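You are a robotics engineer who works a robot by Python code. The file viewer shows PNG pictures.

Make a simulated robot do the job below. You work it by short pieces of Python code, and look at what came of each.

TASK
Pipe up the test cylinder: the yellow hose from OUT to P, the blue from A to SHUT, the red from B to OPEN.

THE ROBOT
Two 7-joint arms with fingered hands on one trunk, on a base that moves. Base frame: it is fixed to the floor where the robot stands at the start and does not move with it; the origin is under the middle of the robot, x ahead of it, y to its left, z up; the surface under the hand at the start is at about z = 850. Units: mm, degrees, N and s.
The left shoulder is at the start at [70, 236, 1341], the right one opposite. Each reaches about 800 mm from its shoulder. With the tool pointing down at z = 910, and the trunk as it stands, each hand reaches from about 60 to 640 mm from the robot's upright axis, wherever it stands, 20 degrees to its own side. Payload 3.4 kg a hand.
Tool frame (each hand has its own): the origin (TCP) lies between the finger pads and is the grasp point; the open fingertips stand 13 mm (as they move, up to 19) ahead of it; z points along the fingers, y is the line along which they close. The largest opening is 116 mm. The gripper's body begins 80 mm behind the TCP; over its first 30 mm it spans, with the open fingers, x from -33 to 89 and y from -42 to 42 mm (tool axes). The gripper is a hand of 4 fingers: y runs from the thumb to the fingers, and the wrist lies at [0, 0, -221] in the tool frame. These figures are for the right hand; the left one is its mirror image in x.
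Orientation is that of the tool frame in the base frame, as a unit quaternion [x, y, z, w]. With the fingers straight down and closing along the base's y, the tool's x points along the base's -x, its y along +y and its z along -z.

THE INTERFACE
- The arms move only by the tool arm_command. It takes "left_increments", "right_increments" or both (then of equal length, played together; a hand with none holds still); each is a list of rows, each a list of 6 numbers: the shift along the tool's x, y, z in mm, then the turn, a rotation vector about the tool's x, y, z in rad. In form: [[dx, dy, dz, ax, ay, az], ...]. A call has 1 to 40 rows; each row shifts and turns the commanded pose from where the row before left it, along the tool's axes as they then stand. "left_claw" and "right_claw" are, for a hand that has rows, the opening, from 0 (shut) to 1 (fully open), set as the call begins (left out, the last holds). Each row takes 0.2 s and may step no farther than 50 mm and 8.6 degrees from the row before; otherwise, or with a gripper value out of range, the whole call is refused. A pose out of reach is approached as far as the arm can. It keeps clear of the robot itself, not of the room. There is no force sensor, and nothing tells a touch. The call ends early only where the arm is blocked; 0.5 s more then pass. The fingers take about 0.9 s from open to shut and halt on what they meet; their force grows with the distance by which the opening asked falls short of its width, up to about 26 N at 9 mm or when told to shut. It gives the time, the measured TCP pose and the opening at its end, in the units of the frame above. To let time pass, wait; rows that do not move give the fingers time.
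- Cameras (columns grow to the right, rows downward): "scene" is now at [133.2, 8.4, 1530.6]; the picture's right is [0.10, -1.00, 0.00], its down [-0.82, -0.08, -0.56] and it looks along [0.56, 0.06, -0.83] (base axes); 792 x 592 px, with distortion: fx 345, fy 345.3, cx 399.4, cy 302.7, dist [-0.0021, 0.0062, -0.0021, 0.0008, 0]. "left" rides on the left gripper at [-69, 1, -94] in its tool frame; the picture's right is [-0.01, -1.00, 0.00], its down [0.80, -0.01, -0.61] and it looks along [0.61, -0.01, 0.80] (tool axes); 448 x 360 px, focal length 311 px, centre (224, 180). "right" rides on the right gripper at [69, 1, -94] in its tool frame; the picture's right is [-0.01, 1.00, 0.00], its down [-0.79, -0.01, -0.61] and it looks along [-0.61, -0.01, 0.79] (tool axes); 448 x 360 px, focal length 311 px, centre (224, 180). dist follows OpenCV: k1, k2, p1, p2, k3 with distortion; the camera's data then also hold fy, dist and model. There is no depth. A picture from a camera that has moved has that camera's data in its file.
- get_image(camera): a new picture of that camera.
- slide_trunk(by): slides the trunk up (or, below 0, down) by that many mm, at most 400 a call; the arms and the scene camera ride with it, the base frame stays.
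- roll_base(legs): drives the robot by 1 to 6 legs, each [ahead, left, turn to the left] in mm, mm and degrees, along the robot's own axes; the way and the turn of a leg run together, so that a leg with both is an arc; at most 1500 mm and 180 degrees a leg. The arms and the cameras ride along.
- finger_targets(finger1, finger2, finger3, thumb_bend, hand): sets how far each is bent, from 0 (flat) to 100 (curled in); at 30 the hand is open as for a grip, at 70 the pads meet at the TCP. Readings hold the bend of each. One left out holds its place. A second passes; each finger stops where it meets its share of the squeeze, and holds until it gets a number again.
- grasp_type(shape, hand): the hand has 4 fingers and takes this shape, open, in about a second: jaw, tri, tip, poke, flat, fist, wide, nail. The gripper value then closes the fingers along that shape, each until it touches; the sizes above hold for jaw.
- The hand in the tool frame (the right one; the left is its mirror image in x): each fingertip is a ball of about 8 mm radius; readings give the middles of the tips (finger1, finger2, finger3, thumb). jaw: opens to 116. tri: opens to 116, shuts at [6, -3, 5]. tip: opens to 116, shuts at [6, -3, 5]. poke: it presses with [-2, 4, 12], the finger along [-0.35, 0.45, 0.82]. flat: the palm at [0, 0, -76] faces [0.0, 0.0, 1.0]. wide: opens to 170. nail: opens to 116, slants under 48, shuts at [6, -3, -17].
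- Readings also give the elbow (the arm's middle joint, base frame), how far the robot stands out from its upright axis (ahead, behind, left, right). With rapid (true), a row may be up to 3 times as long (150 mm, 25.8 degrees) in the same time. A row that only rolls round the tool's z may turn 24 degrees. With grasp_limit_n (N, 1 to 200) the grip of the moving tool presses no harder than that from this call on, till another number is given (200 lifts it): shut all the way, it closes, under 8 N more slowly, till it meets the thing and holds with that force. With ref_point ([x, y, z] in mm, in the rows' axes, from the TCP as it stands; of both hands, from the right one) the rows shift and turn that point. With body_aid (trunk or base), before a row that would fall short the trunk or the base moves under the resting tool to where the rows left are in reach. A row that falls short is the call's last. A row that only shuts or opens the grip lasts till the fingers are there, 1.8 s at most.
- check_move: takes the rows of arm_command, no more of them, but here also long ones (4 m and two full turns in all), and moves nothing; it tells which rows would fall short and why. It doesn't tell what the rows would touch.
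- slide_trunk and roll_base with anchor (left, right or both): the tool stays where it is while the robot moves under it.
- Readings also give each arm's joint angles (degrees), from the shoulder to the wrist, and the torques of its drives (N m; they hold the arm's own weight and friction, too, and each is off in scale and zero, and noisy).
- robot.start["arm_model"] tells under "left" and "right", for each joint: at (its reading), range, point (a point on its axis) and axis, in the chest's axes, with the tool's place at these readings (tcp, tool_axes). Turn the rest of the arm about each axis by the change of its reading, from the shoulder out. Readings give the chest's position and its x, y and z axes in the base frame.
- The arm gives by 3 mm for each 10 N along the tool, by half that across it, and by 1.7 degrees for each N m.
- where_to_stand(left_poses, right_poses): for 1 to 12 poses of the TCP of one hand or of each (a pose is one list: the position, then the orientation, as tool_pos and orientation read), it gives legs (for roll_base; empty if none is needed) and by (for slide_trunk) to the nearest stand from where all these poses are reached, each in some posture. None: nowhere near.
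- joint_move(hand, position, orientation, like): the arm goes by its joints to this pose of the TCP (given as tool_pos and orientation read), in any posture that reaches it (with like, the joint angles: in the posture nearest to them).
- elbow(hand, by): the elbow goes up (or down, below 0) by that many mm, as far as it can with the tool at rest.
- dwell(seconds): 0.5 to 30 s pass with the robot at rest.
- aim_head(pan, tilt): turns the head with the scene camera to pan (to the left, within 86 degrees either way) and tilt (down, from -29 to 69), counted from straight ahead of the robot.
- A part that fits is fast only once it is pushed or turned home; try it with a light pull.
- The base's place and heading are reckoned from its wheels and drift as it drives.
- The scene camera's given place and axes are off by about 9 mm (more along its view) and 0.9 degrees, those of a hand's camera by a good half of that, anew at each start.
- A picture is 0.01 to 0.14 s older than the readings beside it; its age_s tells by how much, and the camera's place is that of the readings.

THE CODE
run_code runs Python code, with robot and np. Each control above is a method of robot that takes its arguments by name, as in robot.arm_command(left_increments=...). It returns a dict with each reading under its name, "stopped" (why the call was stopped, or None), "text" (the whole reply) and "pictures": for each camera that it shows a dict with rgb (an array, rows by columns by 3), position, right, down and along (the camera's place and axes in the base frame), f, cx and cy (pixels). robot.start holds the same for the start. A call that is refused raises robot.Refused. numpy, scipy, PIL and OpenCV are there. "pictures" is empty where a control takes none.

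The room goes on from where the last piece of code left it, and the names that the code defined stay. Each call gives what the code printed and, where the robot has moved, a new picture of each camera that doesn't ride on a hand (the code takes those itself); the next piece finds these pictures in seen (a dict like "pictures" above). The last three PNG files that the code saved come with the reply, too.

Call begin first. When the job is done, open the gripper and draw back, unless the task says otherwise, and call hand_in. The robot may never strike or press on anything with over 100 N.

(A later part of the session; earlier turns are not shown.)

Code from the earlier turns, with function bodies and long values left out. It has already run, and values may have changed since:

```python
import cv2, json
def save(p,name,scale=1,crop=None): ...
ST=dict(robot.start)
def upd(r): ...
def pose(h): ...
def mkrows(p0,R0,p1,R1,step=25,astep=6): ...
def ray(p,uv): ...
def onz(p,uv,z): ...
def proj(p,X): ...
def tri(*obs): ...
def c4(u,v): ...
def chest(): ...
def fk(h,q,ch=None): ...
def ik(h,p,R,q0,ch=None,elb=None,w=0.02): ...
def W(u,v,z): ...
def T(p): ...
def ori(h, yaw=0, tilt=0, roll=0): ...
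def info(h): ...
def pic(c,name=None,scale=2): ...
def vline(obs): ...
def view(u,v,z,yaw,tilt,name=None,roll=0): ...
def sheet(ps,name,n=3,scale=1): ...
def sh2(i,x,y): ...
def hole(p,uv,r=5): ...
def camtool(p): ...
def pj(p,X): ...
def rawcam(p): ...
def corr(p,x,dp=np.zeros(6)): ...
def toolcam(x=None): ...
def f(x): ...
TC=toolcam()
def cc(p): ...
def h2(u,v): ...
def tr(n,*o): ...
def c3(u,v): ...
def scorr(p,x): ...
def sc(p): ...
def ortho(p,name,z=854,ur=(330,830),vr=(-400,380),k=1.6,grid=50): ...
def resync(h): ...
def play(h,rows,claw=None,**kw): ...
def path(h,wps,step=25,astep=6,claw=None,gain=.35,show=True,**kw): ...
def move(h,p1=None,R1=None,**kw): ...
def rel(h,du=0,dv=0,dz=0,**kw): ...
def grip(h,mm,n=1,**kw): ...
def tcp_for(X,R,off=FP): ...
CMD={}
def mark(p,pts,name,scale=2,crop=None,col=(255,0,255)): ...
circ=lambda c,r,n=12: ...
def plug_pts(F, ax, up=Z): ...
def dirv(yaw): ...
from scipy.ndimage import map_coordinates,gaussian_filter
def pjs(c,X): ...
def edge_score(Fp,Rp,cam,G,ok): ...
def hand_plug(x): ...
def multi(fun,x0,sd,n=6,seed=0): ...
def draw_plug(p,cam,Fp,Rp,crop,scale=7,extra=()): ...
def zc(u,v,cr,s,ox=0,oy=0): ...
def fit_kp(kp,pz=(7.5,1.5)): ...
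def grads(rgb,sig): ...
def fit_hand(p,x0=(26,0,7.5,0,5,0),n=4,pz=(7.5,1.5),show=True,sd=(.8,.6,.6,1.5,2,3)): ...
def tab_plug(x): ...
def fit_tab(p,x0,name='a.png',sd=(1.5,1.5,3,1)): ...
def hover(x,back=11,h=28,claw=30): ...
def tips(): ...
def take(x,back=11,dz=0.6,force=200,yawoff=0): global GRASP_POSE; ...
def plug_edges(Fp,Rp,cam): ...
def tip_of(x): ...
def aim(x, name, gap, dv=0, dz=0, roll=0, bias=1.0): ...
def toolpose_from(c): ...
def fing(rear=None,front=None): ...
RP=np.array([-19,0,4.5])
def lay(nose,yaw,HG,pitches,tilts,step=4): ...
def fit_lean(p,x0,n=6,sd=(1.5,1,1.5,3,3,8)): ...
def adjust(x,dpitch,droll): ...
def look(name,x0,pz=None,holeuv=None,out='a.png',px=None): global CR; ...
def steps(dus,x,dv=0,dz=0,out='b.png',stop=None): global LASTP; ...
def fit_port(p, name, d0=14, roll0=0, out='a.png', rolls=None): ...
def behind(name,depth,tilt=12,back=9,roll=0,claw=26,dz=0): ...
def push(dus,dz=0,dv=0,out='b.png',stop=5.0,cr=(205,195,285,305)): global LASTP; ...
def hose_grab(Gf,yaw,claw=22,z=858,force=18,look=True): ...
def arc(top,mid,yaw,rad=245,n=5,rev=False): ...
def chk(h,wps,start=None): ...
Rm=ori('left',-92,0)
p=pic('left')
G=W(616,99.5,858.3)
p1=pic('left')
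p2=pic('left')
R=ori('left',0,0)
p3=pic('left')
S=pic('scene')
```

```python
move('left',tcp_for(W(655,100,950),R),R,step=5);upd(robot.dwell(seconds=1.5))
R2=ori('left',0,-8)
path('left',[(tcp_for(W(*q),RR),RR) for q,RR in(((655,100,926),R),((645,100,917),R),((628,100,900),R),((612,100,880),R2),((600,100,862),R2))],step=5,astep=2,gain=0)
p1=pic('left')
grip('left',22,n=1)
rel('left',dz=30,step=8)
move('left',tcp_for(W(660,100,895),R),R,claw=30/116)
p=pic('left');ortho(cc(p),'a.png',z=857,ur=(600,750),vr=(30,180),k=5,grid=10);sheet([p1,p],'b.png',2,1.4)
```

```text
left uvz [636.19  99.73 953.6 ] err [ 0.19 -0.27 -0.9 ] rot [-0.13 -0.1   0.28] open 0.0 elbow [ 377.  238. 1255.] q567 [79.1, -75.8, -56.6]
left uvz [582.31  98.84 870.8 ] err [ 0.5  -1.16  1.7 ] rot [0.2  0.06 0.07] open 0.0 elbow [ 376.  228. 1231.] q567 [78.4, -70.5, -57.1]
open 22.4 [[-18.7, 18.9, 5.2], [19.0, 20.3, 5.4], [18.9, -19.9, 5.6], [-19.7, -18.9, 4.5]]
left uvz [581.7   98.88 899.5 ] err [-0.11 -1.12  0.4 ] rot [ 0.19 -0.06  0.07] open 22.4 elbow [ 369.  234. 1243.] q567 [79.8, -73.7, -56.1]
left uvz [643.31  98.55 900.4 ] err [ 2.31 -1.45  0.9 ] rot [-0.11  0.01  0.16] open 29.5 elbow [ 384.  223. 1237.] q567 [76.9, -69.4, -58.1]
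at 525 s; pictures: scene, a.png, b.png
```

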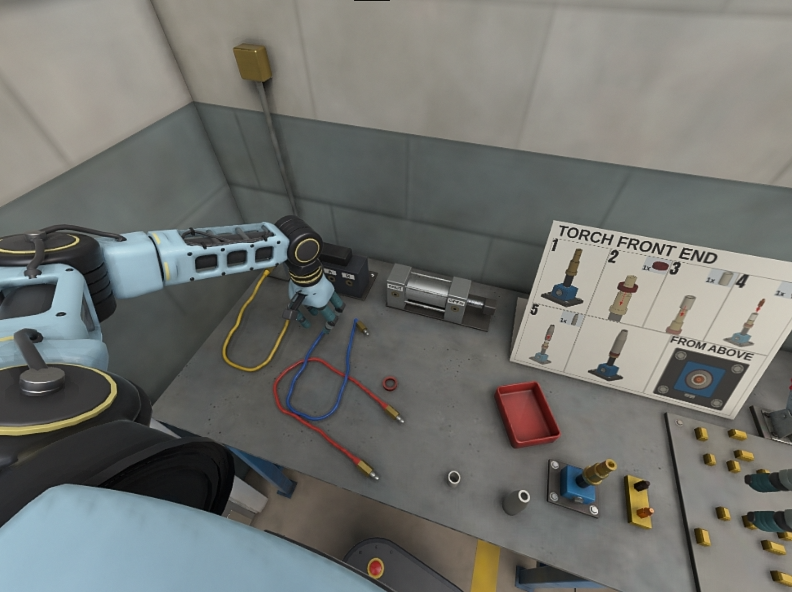

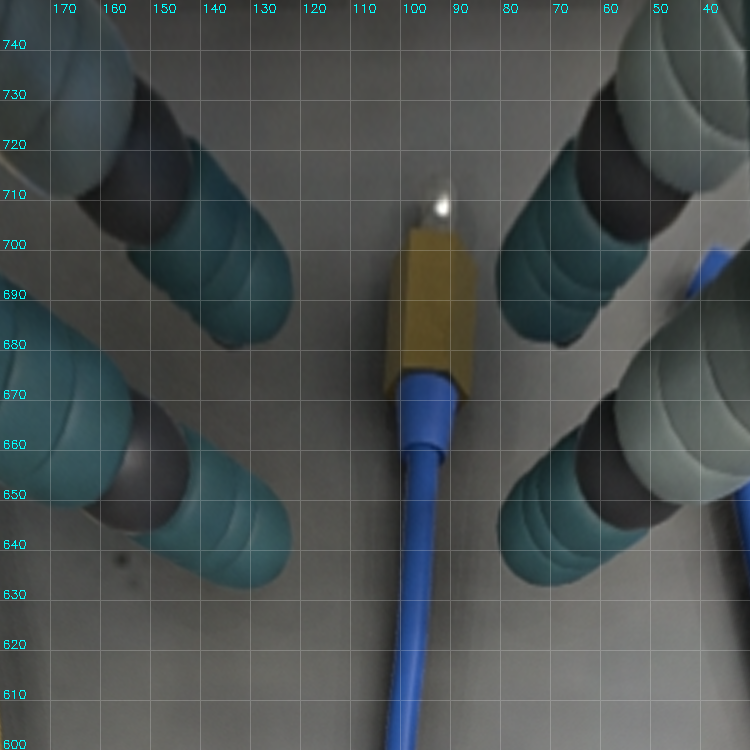

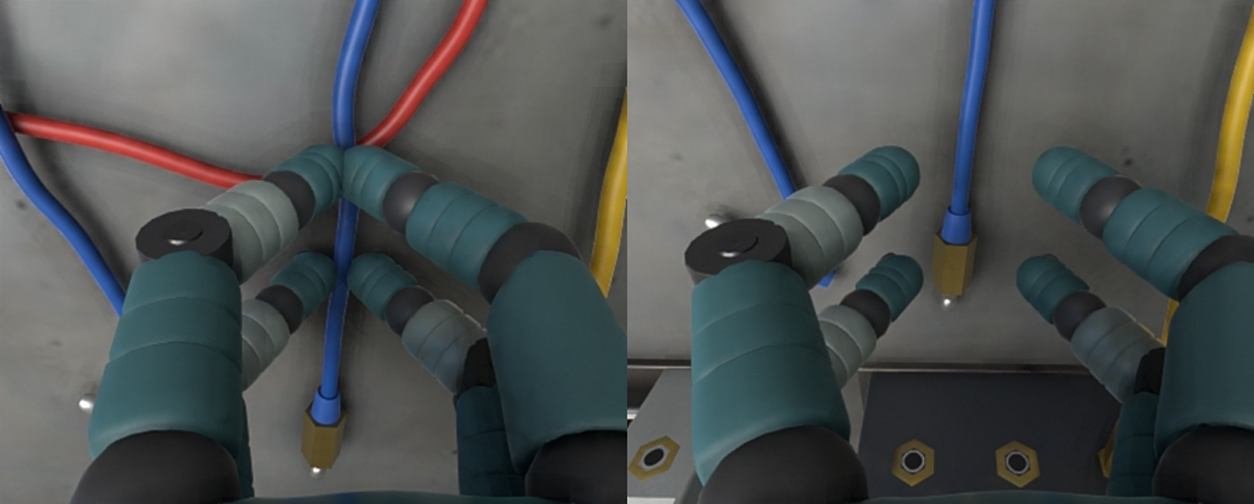

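```python
def grads(rgb,sig):
    lab=cv2.cvtColor(rgb.astype(np.float32)/255,cv2.COLOR_RGB2LAB)
    teal=(gaussian_filter(lab[...,1],.8)<-5.0)&(lab[...,2]<6)&(lab[...,2]>-16)
    ok=1-np.clip(2*gaussian_filter(cv2.dilate(teal.astype(np.uint8),np.ones((3,3))).astype(float),1),0,1)
    L=lab[...,0];L=np.where(np.hypot(lab[...,1],lab[...,2])<10,np.minimum(L,cv2.morphologyEx(L,cv2.MORPH_OPEN,cv2.getStructuringElement(cv2.MORPH_ELLIPSE,(7,7)))+4),L)
    ch=[np.minimum(L,75),np.maximum(lab[...,2],-8)*.8]
    return [(gaussian_filter(c,sig,order=(0,1)),gaussian_filter(c,sig,order=(1,0))) for c in ch],ok
xp=fit_tab(p,(670.5,94.5,-3),'c.png')
yaw=-3.5;R=ori('left',yaw,1);G=W(xp[0],xp[1],858.1)-30*dirv(yaw)
move('left',tcp_for(G+[0,0,8],R,RP),R,step=8,gain=0,claw=28/116)
move('left',tcp_for(G,R,RP),R,step=2,gain=0);p1=pic('left')
grip('left',0,n=1,grasp_limit_n=10);grip('left',0,n=3,grasp_limit_n=200);p2=pic('left')
fing(None,58);fing(None,58)
rel('left',dz=8,step=2);p3=pic('left');print(tips())
sheet([mark(q,[],None,3,(170,70,320,270)) for q in(p1,p2,p3)],'a.png',3)
```

```text
-182.4 [670.46  94.81  -4.37  -0.88]
-182.4 [670.46  94.81  -4.37  -0.87]
left uvz [659.7  95.3 871. ] err [ 0.3  -0.18  0.07] rot [0.29 0.16 0.21] open 27.9 elbow [ 400.  209. 1218.] q567 [74.7, -66.4, -63.0]
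left uvz [660.38  94.23 864.1 ] err [ 0.98 -1.26  1.17] rot [0.16 0.06 0.32] open 28.1 elbow [ 401.  205. 1216.] q567 [74.8, -65.6, -63.7]
open 11.7 [[-19.4, 15.3, 4.0], [18.6, 14.8, 5.6], [19.1, -15.2, 4.8], [-18.6, -13.0, 5.4]]
open 1.4 [[-19.0, 11.8, 4.9], [19.4, 7.8, 2.1], [18.4, -8.2, 2.2], [-19.4, -7.1, 5.9]]
bend [66.0, 59.0, 58.0, 70.0] [[-19.0, 12.6, 6.1], [18.3, 24.8, 2.0], [19.2, -26.0, 1.8], [-19.4, -7.1, 5.9]]
bend [66.0, 57.0, 57.0, 70.0] [[-19.0, 12.6, 6.1], [18.5, 27.4, 4.7], [19.0, -25.6, 4.3], [-19.4, -7.1, 5.9]]
left uvz [659.23  96.43 870.7 ] err [-0.17  0.94 -0.23] rot [0.4  0.14 0.21] open 5.7 elbow [ 398.  207. 1218.] q567 [74.6, -66.4, -63.0]
[[-19.0, 12.6, 6.1], [18.5, 27.4, 4.7], [19.0, -25.6, 4.3], [-19.4, -7.1, 5.9]]
at 533 s; pictures: scene, c.png, a.png
```

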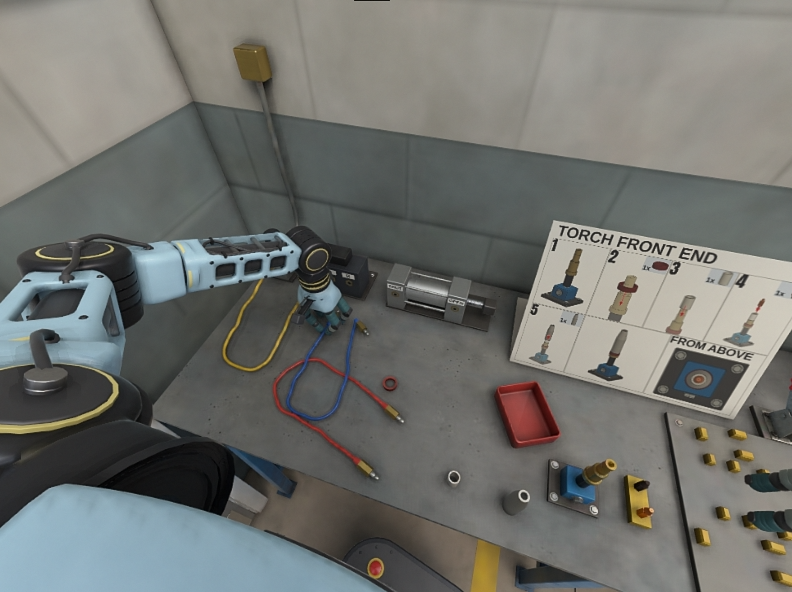

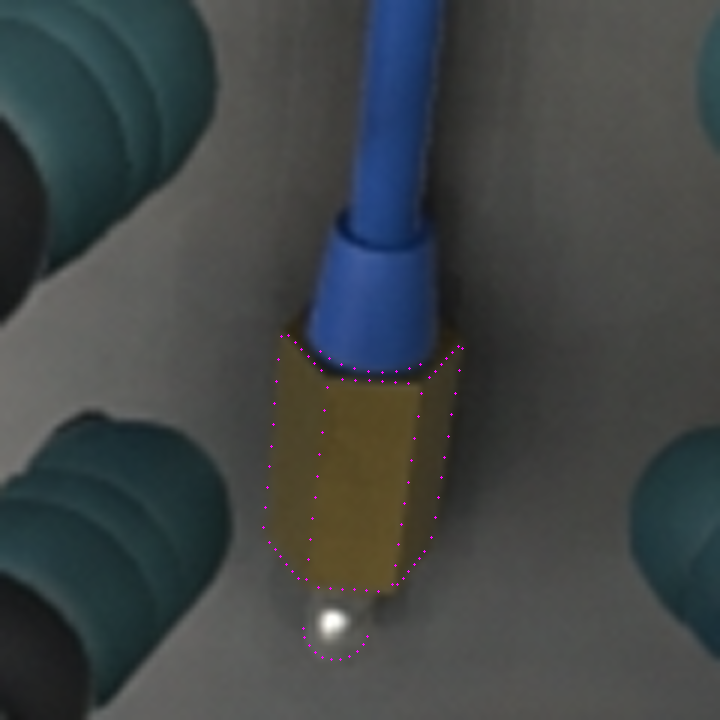

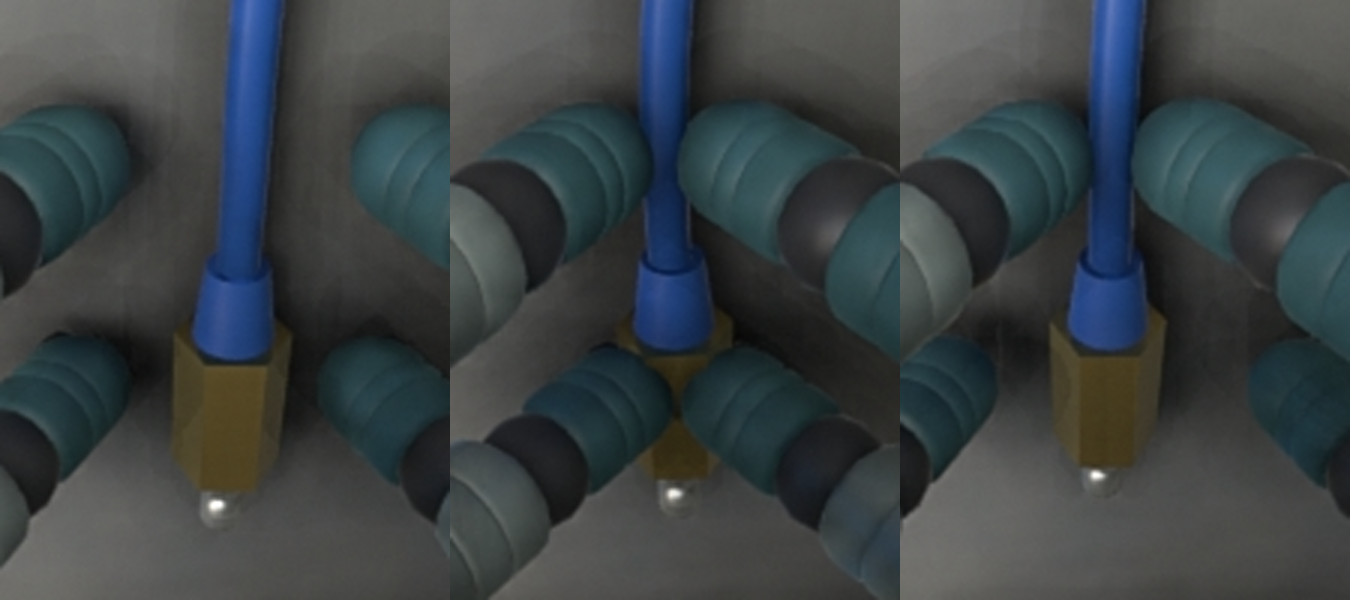

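```python
HG=np.array([1,2.5,9.])
lay((685,98),0,HG,[15],[-10]);lay((670,102),0,HG,[25,33],[-22,-31])
p=pic('left');print(tips())
xl=fit_lean(p,(11,2.5,8,0,0,0))
cr=(205,150,285,260)
save(np.hstack([draw_plug(p,TC,*hand_plug(xl),cr,7),mark(p,[],None,7,cr)]),'a.png');save(p,'b.png',2)
```

```text
left uvz [638.66 101.13 875.5 ] err [-0.07  0.63  0.41] rot [ 0.06  0.04 -0.13] open 5.5 elbow [ 412.  199. 1213.] q567 [80.7, -77.6, -65.6]
left uvz [633.75 103.45 888.2 ] err [ 0.64 -1.05  0.06] rot [0.44 0.02 0.18] open 5.4 elbow [ 463.  126. 1194.] q567 [84.0, -99.2, -80.7]
[[-19.0, 12.6, 6.1], [18.5, 27.4, 4.7], [19.0, -25.6, 4.3], [-19.4, -7.1, 5.9]]
-174.8 [ 9.97  2.74  8.41  1.24  3.87 19.27] nose z 853.5 hinge [-0.01  2.96  7.73] axis at x=19 [19.    2.55  9.02] from F 16.9
-174.8 [ 9.95  2.75  8.38  1.26  3.87 19.27] nose z 853.5 hinge [-0.02  2.97  7.71] axis at x=19 [19.    2.55  9.  ] from F 16.9
-174.8 [ 9.89  2.75  8.32  1.26  3.91 19.26] nose z 853.6 hinge [-0.08  2.97  7.64] axis at x=19 [19.    2.55  8.94] from F 16.9
at 537 s; pictures: scene, a.png, b.png
```

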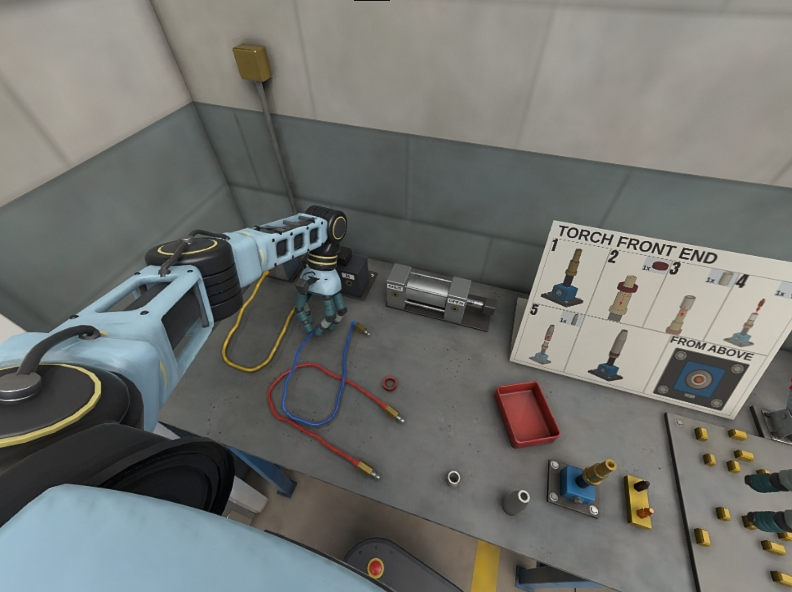

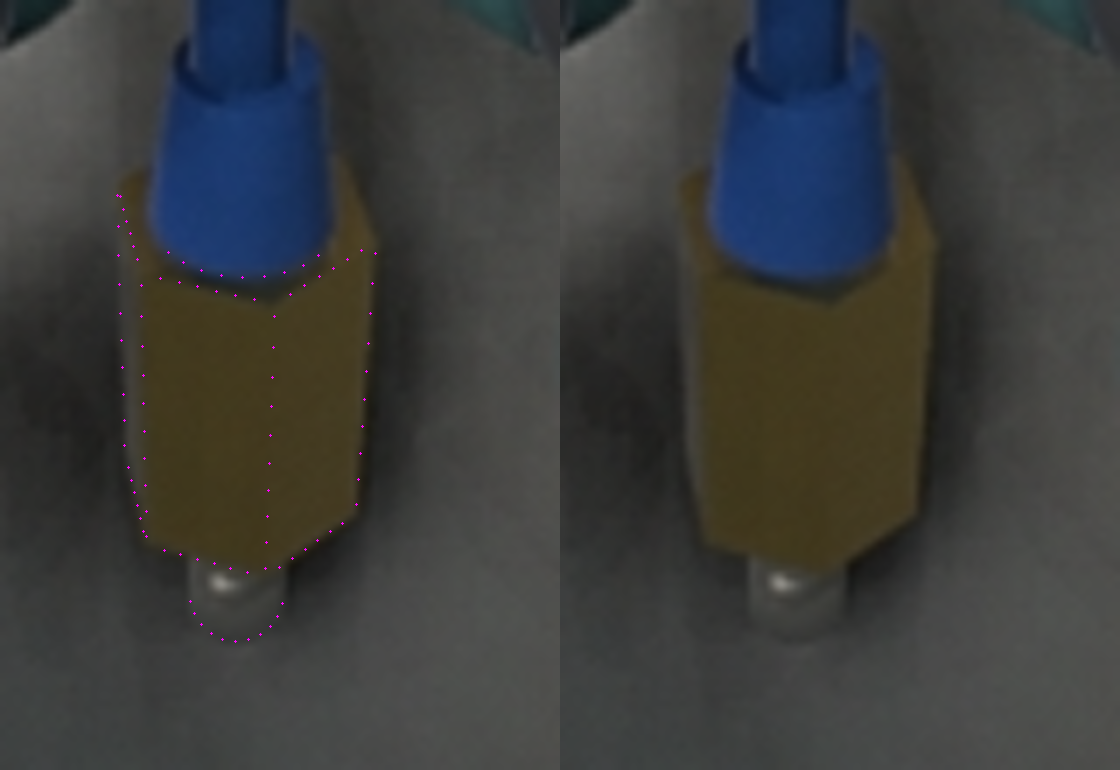

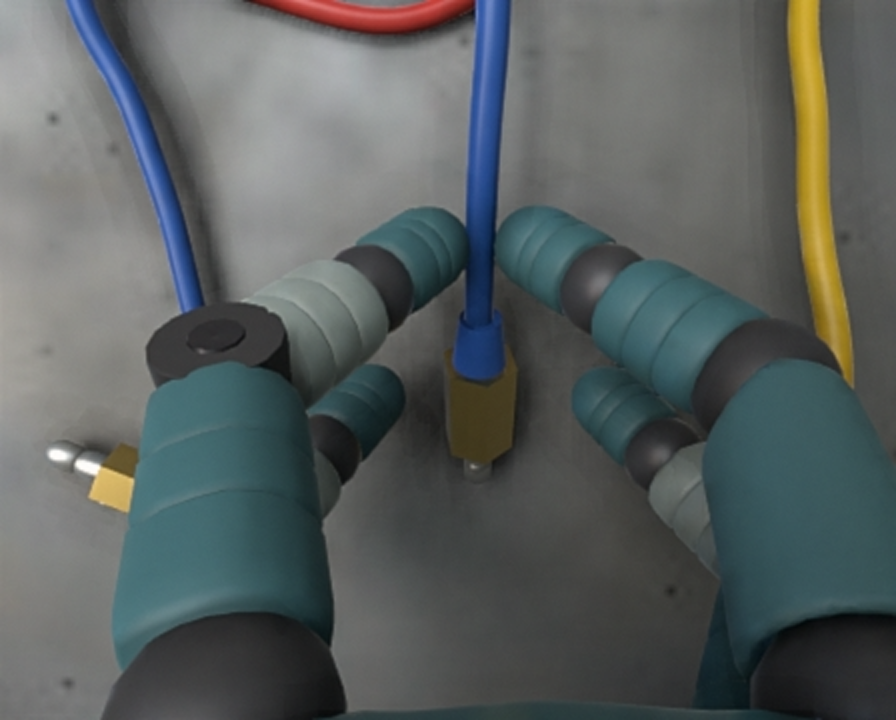

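```python
xg=adjust(xl,-2,-11);rel('left',dz=-4,du=-2.5,step=2)
p=pic('left');xl2=fit_lean(p,xg+[0,0,-1,0,-5,0])
save(np.hstack([draw_plug(p,TC,*hand_plug(xl2),cr,7),mark(p,[],None,7,cr)]),'a.png')
```

```text
left uvz [632.99 105.57 886.9 ] err [ 0.09 -0.35 -0.54] rot [ 0.3  -0.12  0.2 ] open 5.4 elbow [ 470.  111. 1192.] q567 [89.2, -100.7, -89.4]
left uvz [631.05 106.51 885.2 ] err [0.65 0.59 1.76] rot [ 0.46 -0.19 -0.09] open 5.4 elbow [ 467.  112. 1188.] q567 [89.4, -100.2, -88.6]
-187.3 [ 9.6   2.46  5.97  2.05  0.28 26.88] nose z 853.7 hinge [-0.39  2.82  5.92] axis at x=19 [19.    2.12  6.01] from F 16.6
-187.2 [ 9.4   2.47  5.75  2.07  0.37 26.91] nose z 853.9 hinge [-0.6   2.83  5.68] axis at x=19 [19.    2.12  5.81] from F 16.4
-187.2 [ 9.43  2.47  5.78  2.05  0.37 26.8 ] nose z 853.9 hinge [-0.56  2.82  5.71] axis at x=19 [19.    2.12  5.84] from F 16.4
at 540 s; pictures: scene, a.png
```

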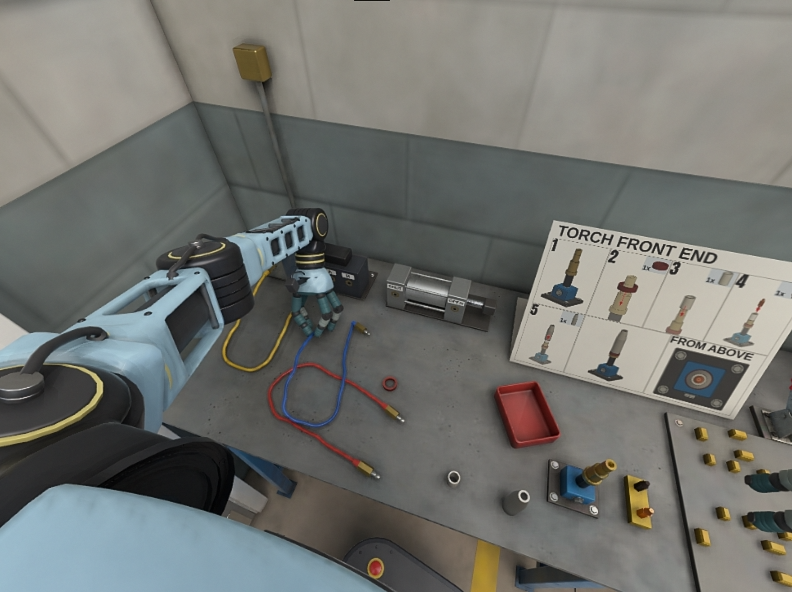

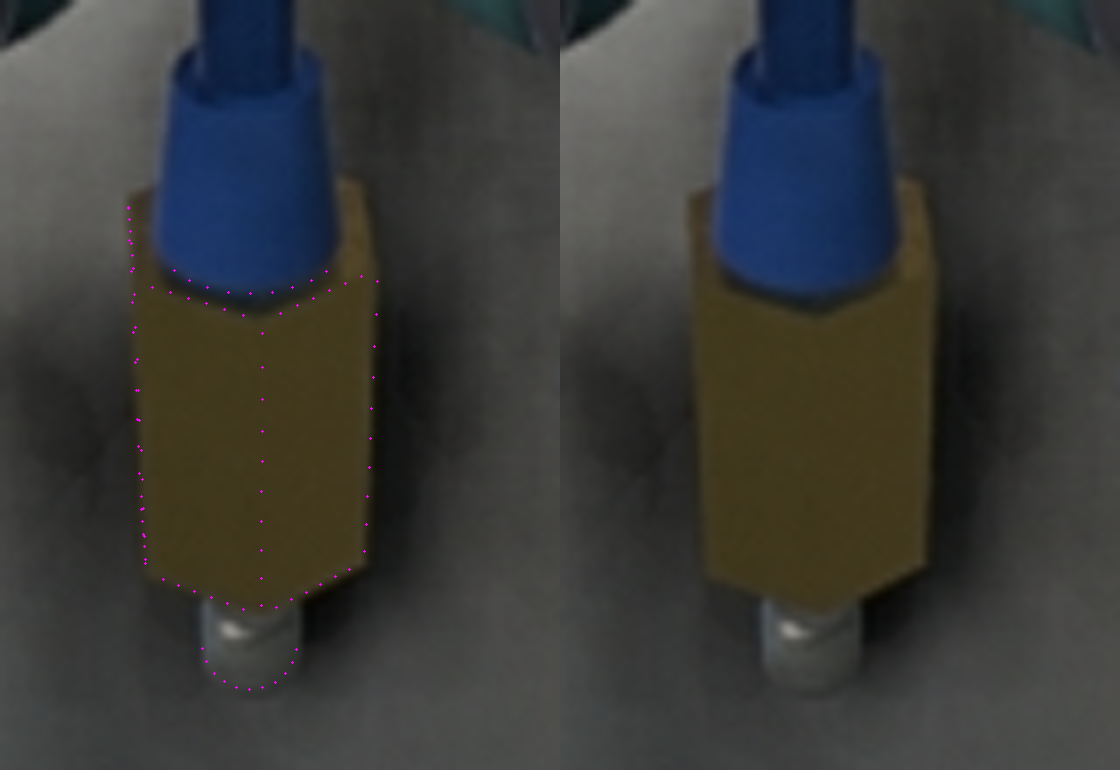

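```python
rel('left',dz=-3,du=-1.5,step=2,grasp_limit_n=18)
p0_=pic('left');xl3=fit_lean(p0_,xl2+[0,0,-.5,0,-3,0],n=3)
fing(None,85);fing(None,85)
p1=pic('left')
rel('left',dz=15,step=3);print(tips());p2=pic('left')
sheet([mark(q,[],None,3,(170,90,320,290)) for q in(p0_,p1,p2)],'a.png',3)
```

```text
left uvz [629.25 104.87 880.9 ] err [ 0.34 -1.05  0.46] rot [ 0.38 -0.28  0.06] open 5.4 elbow [ 467.  112. 1188.] q567 [89.3, -99.8, -88.8]
-191.1 [ 8.51  2.83  3.4   1.57 -2.28 27.19] nose z 853.5 hinge [-1.48  3.1   3.8 ] axis at x=19 [19.    2.54  2.99] from F 15.5
-191.1 [ 8.45  2.83  3.33  1.57 -2.25 27.24] nose z 853.6 hinge [-1.54  3.11  3.72] axis at x=19 [19.    2.54  2.92] from F 15.4
-191.1 [ 8.47  2.84  3.37  1.62 -2.26 27.31] nose z 853.6 hinge [-1.52  3.12  3.76] axis at x=19 [19.    2.54  2.95] from F 15.5
bend [66.0, 67.0, 67.0, 70.0] [[-19.0, 12.6, 6.1], [19.0, 13.9, 2.0], [19.0, -12.9, 2.2], [-19.4, -7.1, 5.9]]
bend [66.0, 67.0, 67.0, 70.0] [[-19.0, 12.6, 6.1], [19.0, 13.9, 2.0], [19.0, -12.9, 2.2], [-19.4, -7.1, 5.9]]
left uvz [629.8  105.05 895.3 ] err [ 0.9  -0.87 -0.14] rot [-0.18  0.26  0.08] open 5.6 elbow [ 461.  124. 1190.] q567 [89.9, -101.7, -86.8]
[[-19.0, 12.6, 6.1], [19.0, 13.9, 2.0], [19.0, -12.9, 2.2], [-19.4, -7.1, 5.9]]
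at 544 s; pictures: scene, a.png
```

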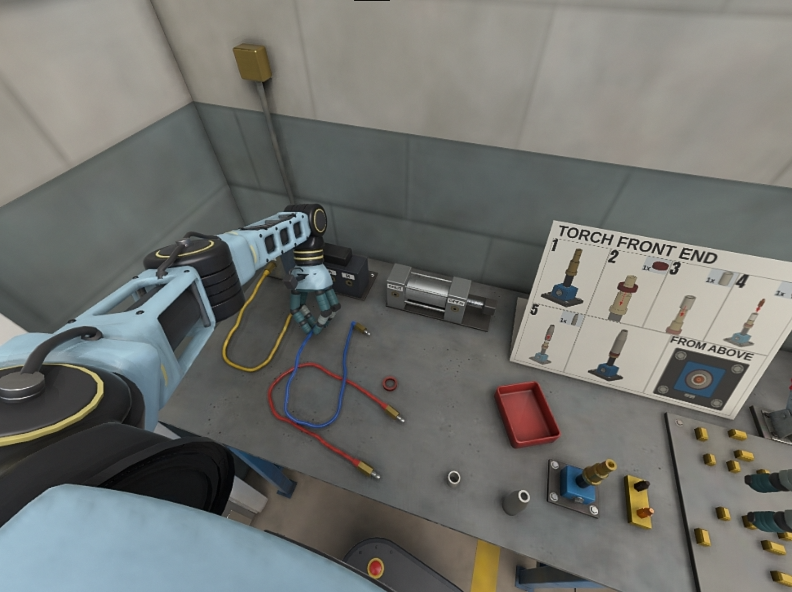

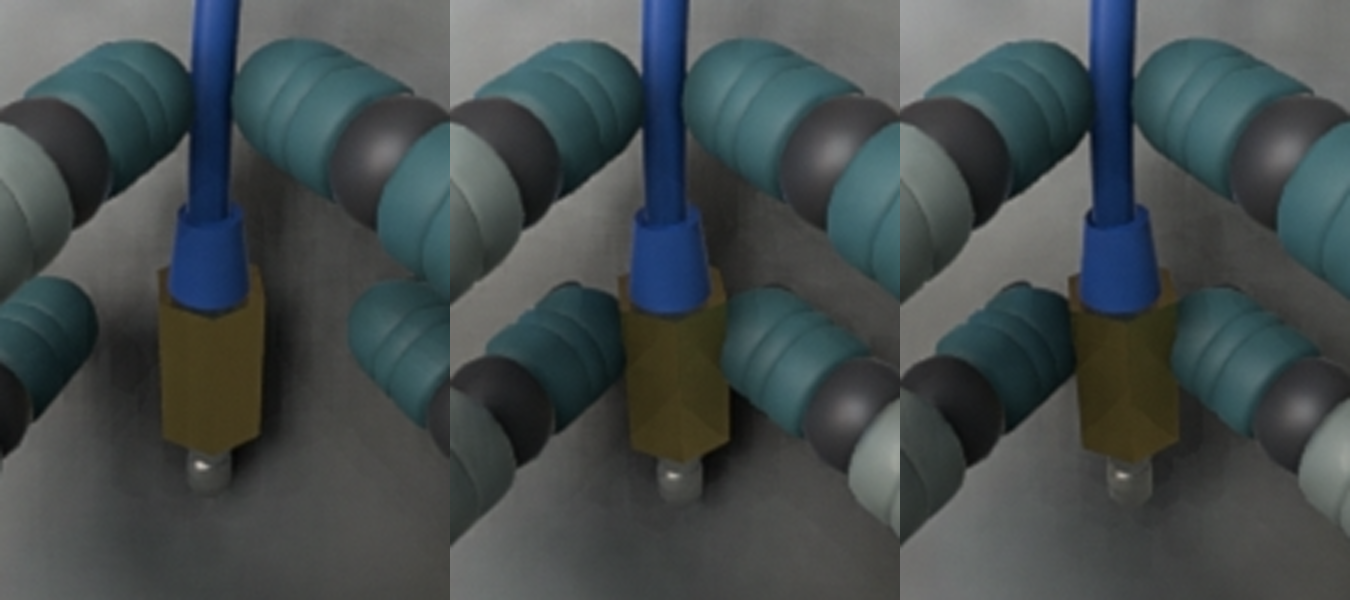

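```python
xh=fit_hand(p2,(9.7,1.5,4.7,3,-4,28),pz=(4.7,.3))
pp,RR=aim(xh,'A',65,roll=12)
move('left',pp+W(0,-8,0),RR,step=6,astep=3)
move('left',*aim(xh,'A',25,roll=12),step=6,astep=3)
xh,e,p=look('A',xh);save(p,'b.png',2)
```

```text
-174.6 [10.59  1.26  4.68  4.67 -6.67 26.66] tip [52.17 -2.14 -0.2 ]
-174.6 [10.62  1.27  4.7   4.73 -6.66 26.61] tip [52.19 -2.17 -0.17]
left uvz [641.83 115.79 910.5 ] err [ 0.25 -0.45  0.41] rot [0.17 0.17 0.05] open 5.7 elbow [ 411.  204. 1228.] q567 [69.0, -83.3, -58.9]
left uvz [682.14 124.72 909.4 ] err [ 0.56  0.49 -0.69] rot [ 0.12 -0.17  0.02] open 5.7 elbow [ 430.  184. 1220.] q567 [68.3, -83.8, -65.6]
plug [10.62  1.09  4.75  3.73 -7.68 26.77] | yaw -1.3 pitchdown -0.9
tip [734.43 121.93 903.88] hole seen [758.4  123.73 904.1 ] area 60 hole-tip [23.97  1.8   0.21] port-tip [24.09  1.27  0.92] tips [[-19.0, 12.6, 6.1], [19.0, 13.9, 2.0], [19.0, -12.9, 2.2], [-19.4, -7.1, 5.9]]
at 550 s; pictures: scene, a.png, b.png
```

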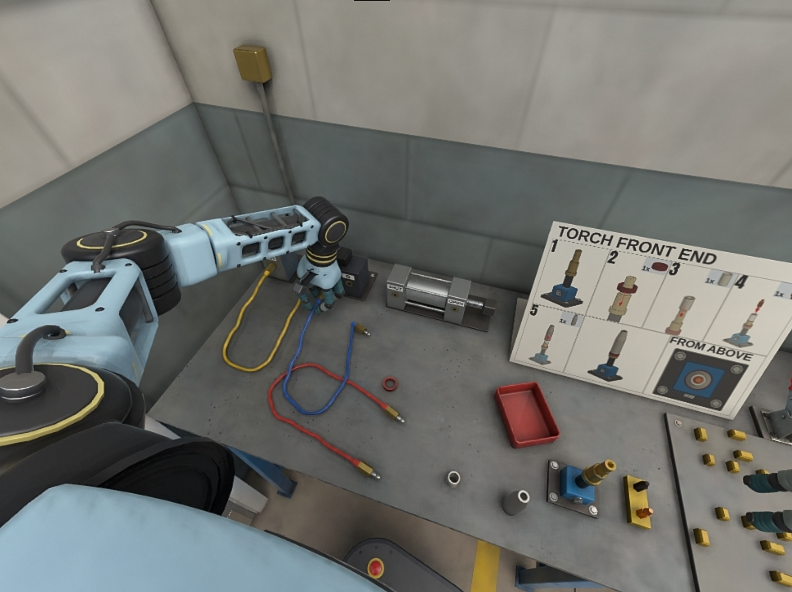

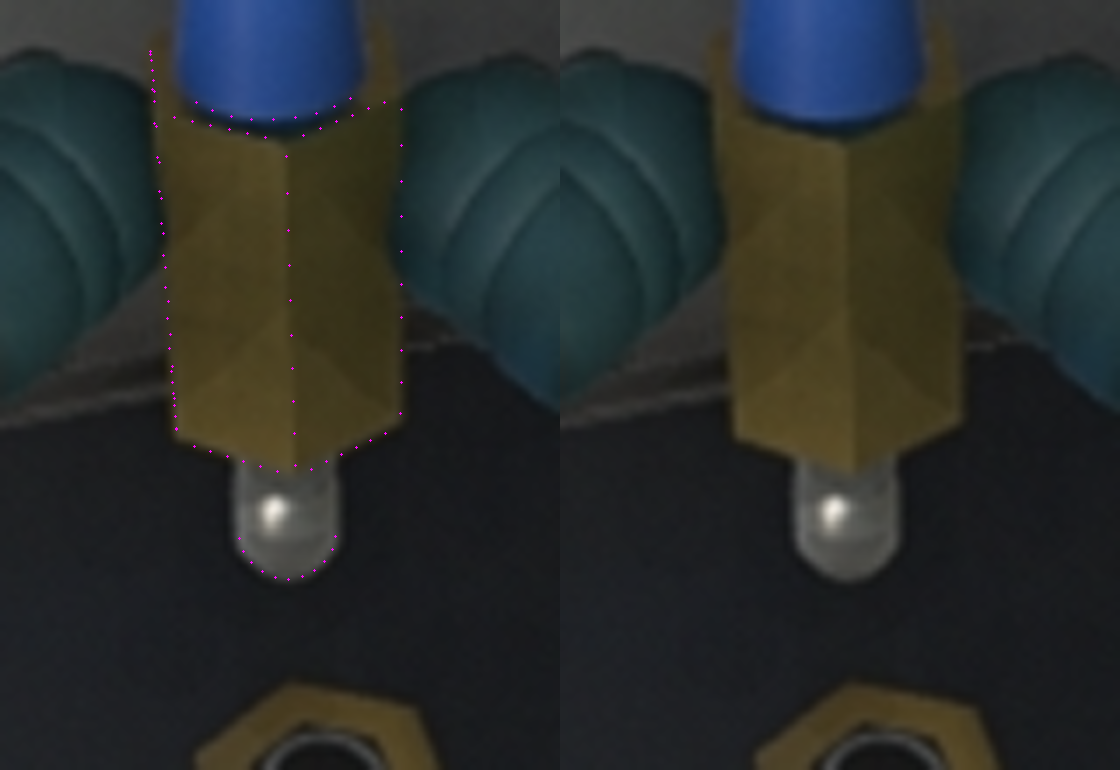

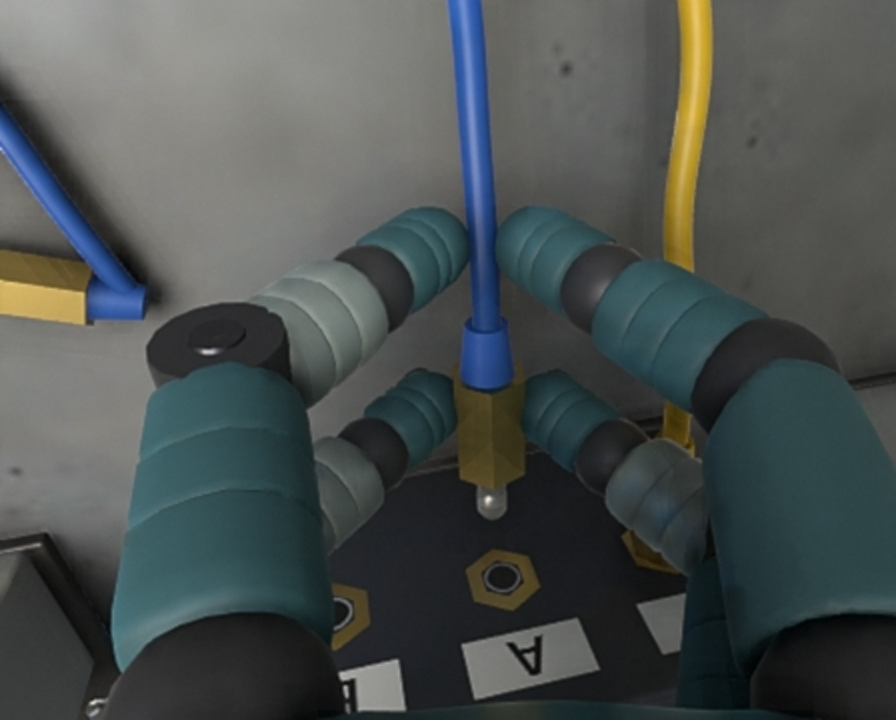

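```python
move('left',*aim(xh,'A',13,roll=12),step=3,astep=2,gain=0)
xh,e1,p=look('A',xh,out=None)
rel('left',dv=e1[1],dz=e1[2]*.7)
xh,e,p=look('A',xh)
rel('left',du=e[0]-6,dv=e[1]*.7,dz=e[2]*.5,step=2)
xh=steps([3,3,3,3,3,2],xh,stop=1.5);print(tips())
```

```text
left uvz [693.43 123.43 911.2 ] err [-0.19 -0.41  0.93] rot [-0.05 -0.25  0.01] open 5.7 elbow [ 439.  170. 1216.] q567 [68.7, -84.9, -67.5]
plug [10.83  0.34  4.86  2.07 -7.37 29.05] | yaw -1.8 pitchdown 0.4
tip [745.86 122.48 905.02] hole seen [758.4  123.39 905.26] area 80 hole-tip [12.54  0.91  0.24] port-tip [12.66  0.71 -0.22] tips [[-19.0, 12.6, 6.1], [19.0, 13.9, 2.0], [19.0, -12.9, 2.2], [-19.4, -7.1, 5.9]]
left uvz [693.36 123.55 911.3 ] err [-0.26 -1.2   0.87] rot [-0.05 -0.25  0.01] open 5.7 elbow [ 436.  172. 1219.] q567 [68.6, -84.9, -67.4]
plug [10.98  0.3   4.97  2.01 -7.33 29.12] | yaw -1.8 pitchdown 0.4
tip [745.91 122.65 904.96] hole seen [758.4  123.52 905.04] area 93 hole-tip [12.49  0.87  0.08] port-tip [12.61  0.54 -0.16] tips [[-19.0, 12.6, 6.1], [19.0, 13.9, 2.0], [19.0, -12.9, 2.2], [-19.4, -7.1, 5.9]]
left uvz [698.99 125.37 910.2 ] err [-1.12  0.   -0.27] rot [-0.05 -0.25  0.01] open 5.7 elbow [ 440.  167. 1213.] q567 [68.4, -84.9, -68.8]
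cmd u 703.1 tcp [702.87 125.16 910.1 ] plug [11.06  0.35  5.1   2.06 -7.56 29.06] tip [755.22 124.07 904.29] tq567 [-0.34, -0.11, 0.16]
cmd u 706.1 tcp [706.59 125.56 911.06] plug [11.09  0.31  5.12  1.95 -7.43 29.15] tip [758.98 124.45 905.12] tq567 [-0.37, -0.1, 0.18]
cmd u 709.1 tcp [709.5  124.79 910.06] plug [10.97  0.34  5.08  1.93 -6.47 29.14] tip [761.77 123.79 903.43] tq567 [-0.35, -0.08, 0.21]
cmd u 712.1 tcp [711.57 125.12 910.55] plug [11.1   0.33  5.2   0.72 -6.88 30.04] tip [763.91 123.29 903.9 ] tq567 [-0.54, 0.09, 0.21]
cmd u 715.1 tcp [713.22 125.23 910.48] plug [10.64  0.51  5.25  0.08 -5.48 30.44] tip [765.04 122.78 902.66] tq567 [-0.83, 0.62, 0.22]
cmd u 717.1 tcp [715.78 125.39 910.24] plug [10.7   0.43  5.39  0.06 -6.76 30.  ] tip [767.64 122.92 903.08] tq567 [-0.58, 0.57, 0.19]
[[-19.0, 12.6, 6.1], [19.0, 13.9, 2.0], [19.0, -12.9, 2.2], [-19.4, -7.1, 5.9]]
at 558 s; pictures: scene, a.png, b.png
```

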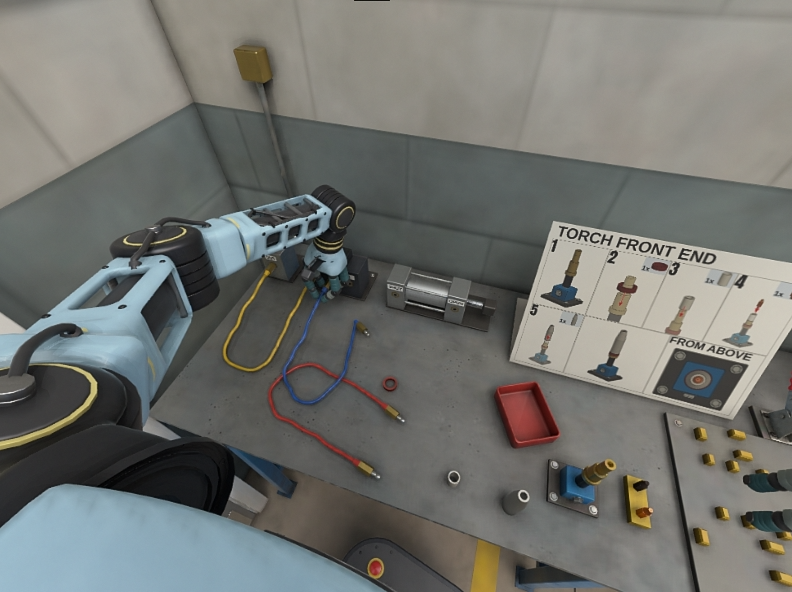

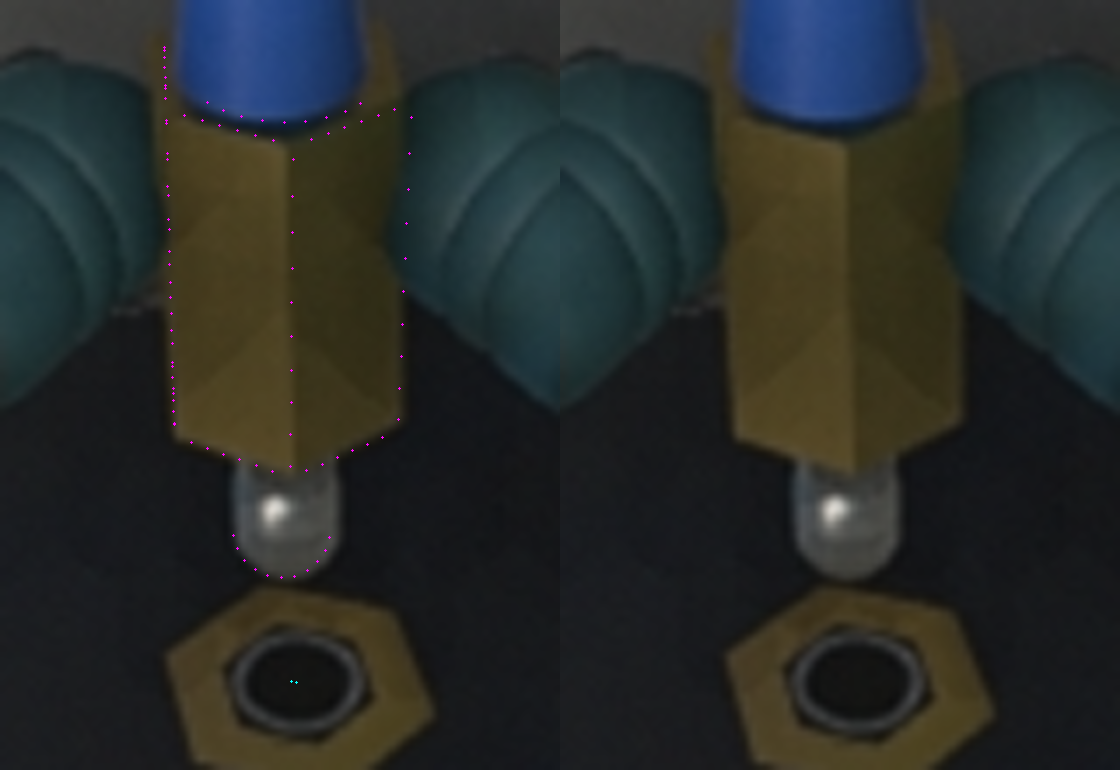

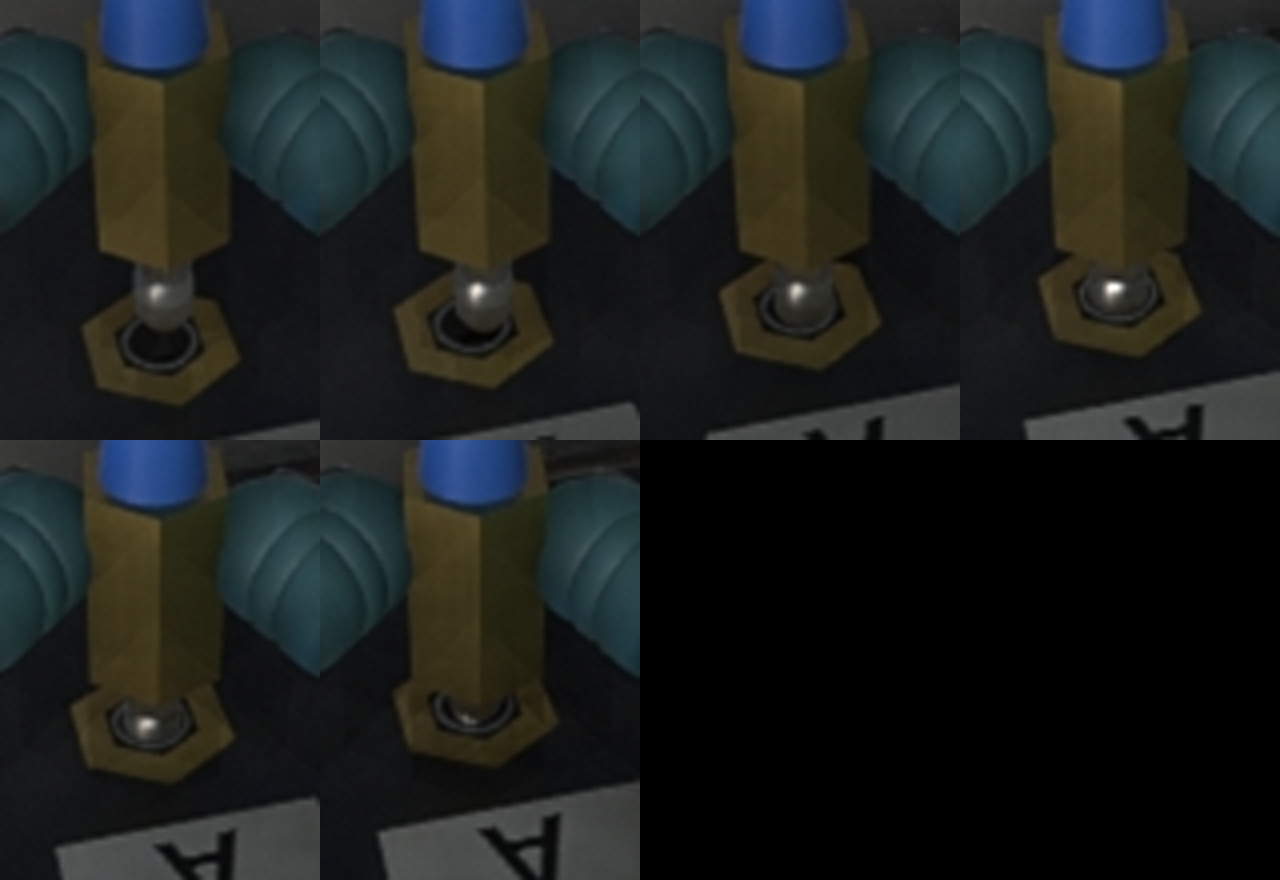

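```python
xh=steps([2,2,1.5],xh,dv=-.25,stop=1.3);print(tips())
rel('left',du=-2,step=1.5,show=False)
grip('left',28,n=1)
pp,RR=CMD['left'];move('left',pp+RR@[-8,0,-28],RR,step=6)
p=pic('left');xA=fit_port(p,'A',11,40)
```

```text
cmd u 719.1 tcp [718.01 124.4  909.86] plug [10.62  0.33  5.44  0.7  -5.96 30.07] tip [769.82 122.63 902.19] tq567 [-0.57, 0.72, 0.16]
cmd u 721.1 tcp [718.4  125.45 910.82] plug [10.07  0.53  5.38  0.57 -4.96 30.07] tip [769.61 123.63 902.38] tq567 [-0.86, 1.27, 0.13]
cmd u 722.6 tcp [720.1  124.48 910.61] plug [ 8.08  0.67  5.15  1.34 -4.97 29.39] tip [769.4 123.1 902.8] tq567 [-0.79, 1.37, 0.16]
[[-19.0, 12.6, 6.1], [19.0, 13.9, 2.0], [19.0, -12.9, 2.2], [-19.4, -7.1, 5.9]]
open 28.9 [[-19.0, 21.8, 4.4], [18.4, 22.7, 3.4], [19.1, -23.1, 4.3], [-18.0, -22.9, 4.4]]
left uvz [715.39 119.45 938.9 ] err [-0.54  0.3   0.21] rot [-0.02 -0.13  0.03] open 28.3 elbow [ 454.  160. 1222.] q567 [68.0, -88.9, -70.5]
depth 9.9 roll 39 [0.53 0.09 0.47 1.42] -203.0
at 563 s; pictures: scene, b.png, a.png
```

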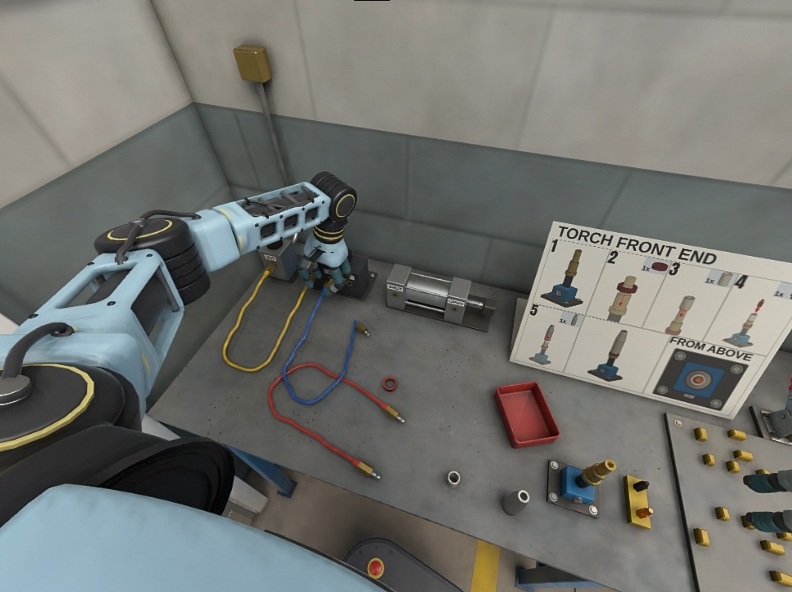

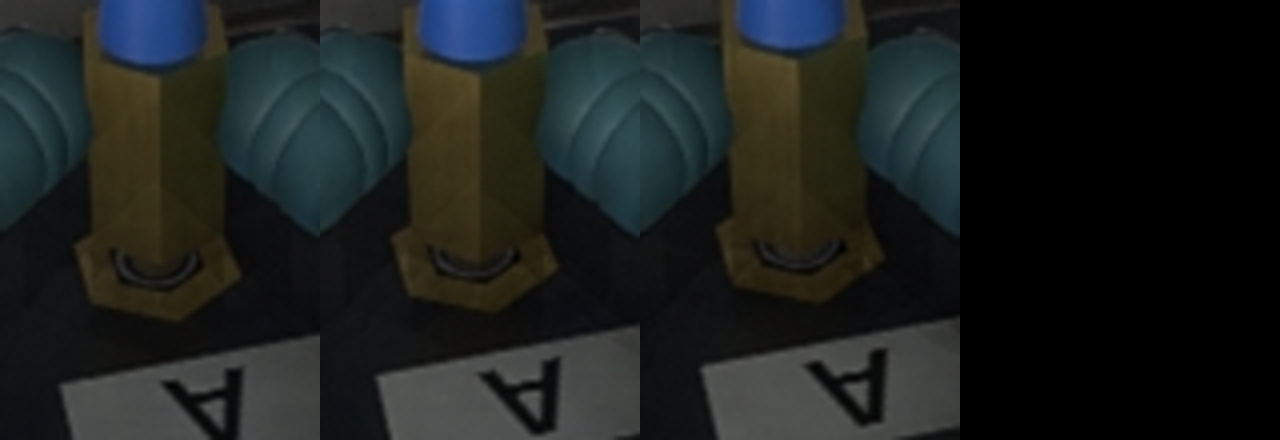

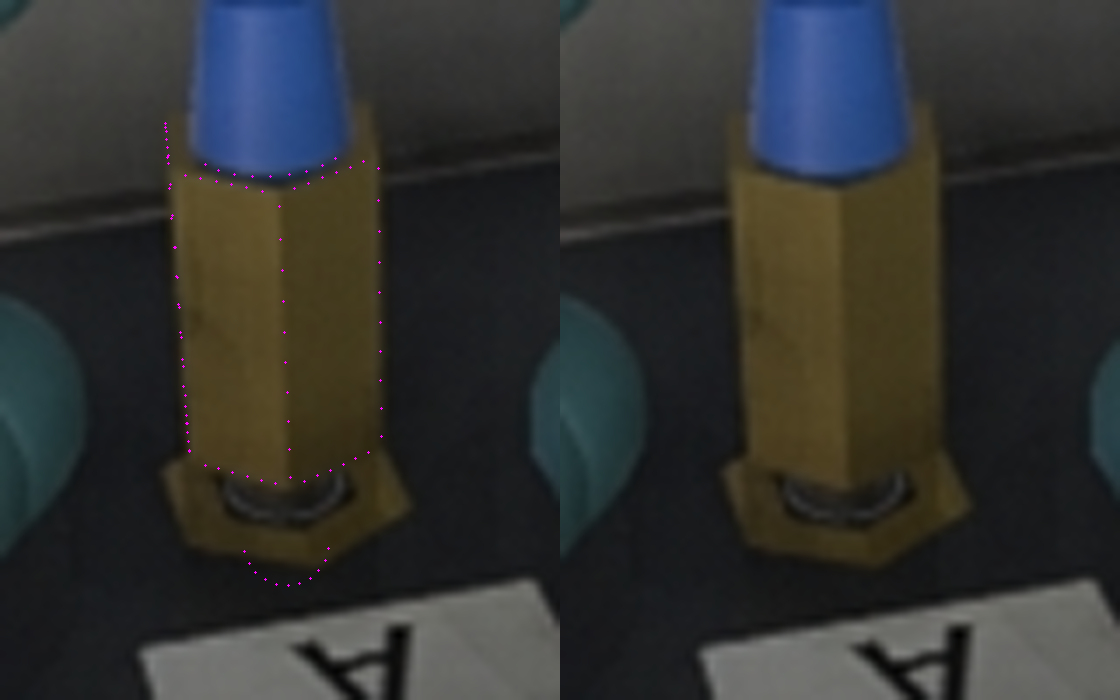

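```python
p1=behind('A',10.8,tilt=11,roll=8,dz=.4)
grip('left',0,n=1,grasp_limit_n=10);grip('left',0,n=3,grasp_limit_n=200);p2=pic('left')
sheet([mark(p,[],None,4,(170,90,320,290)) for p in(p1,p2)],'a.png',2);print(ST['left_joint torques'])
```

```text
left uvz [693.1  121.05 930.8 ] err [-0.93  1.38  0.51] rot [ 0.15 -0.09  0.1 ] open 24.8 elbow [ 392.  221. 1239.] q567 [63.1, -69.1, -53.7]
left uvz [698.29 123.17 906.2 ] err [-0.52  0.08  0.22] rot [ 0.18  0.03 -0.  ] open 24.8 elbow [ 397.  217. 1234.] q567 [63.1, -65.6, -54.4]
front pair off by [-0.23  0.01 -0.1 ]
open 0.0 [[-19.0, 11.5, 5.3], [19.5, 10.5, 5.0], [18.6, -11.3, 5.1], [-18.5, -7.1, 5.8]]
open 0.0 [[-19.1, 10.3, 4.3], [18.6, 8.7, 4.8], [19.0, -10.2, 5.4], [-18.5, -7.1, 5.8]]
[8.18, 4.89, 5.47, 1.7, -0.34, 0.23, 0.21]
at 569 s; pictures: scene, a.png
```

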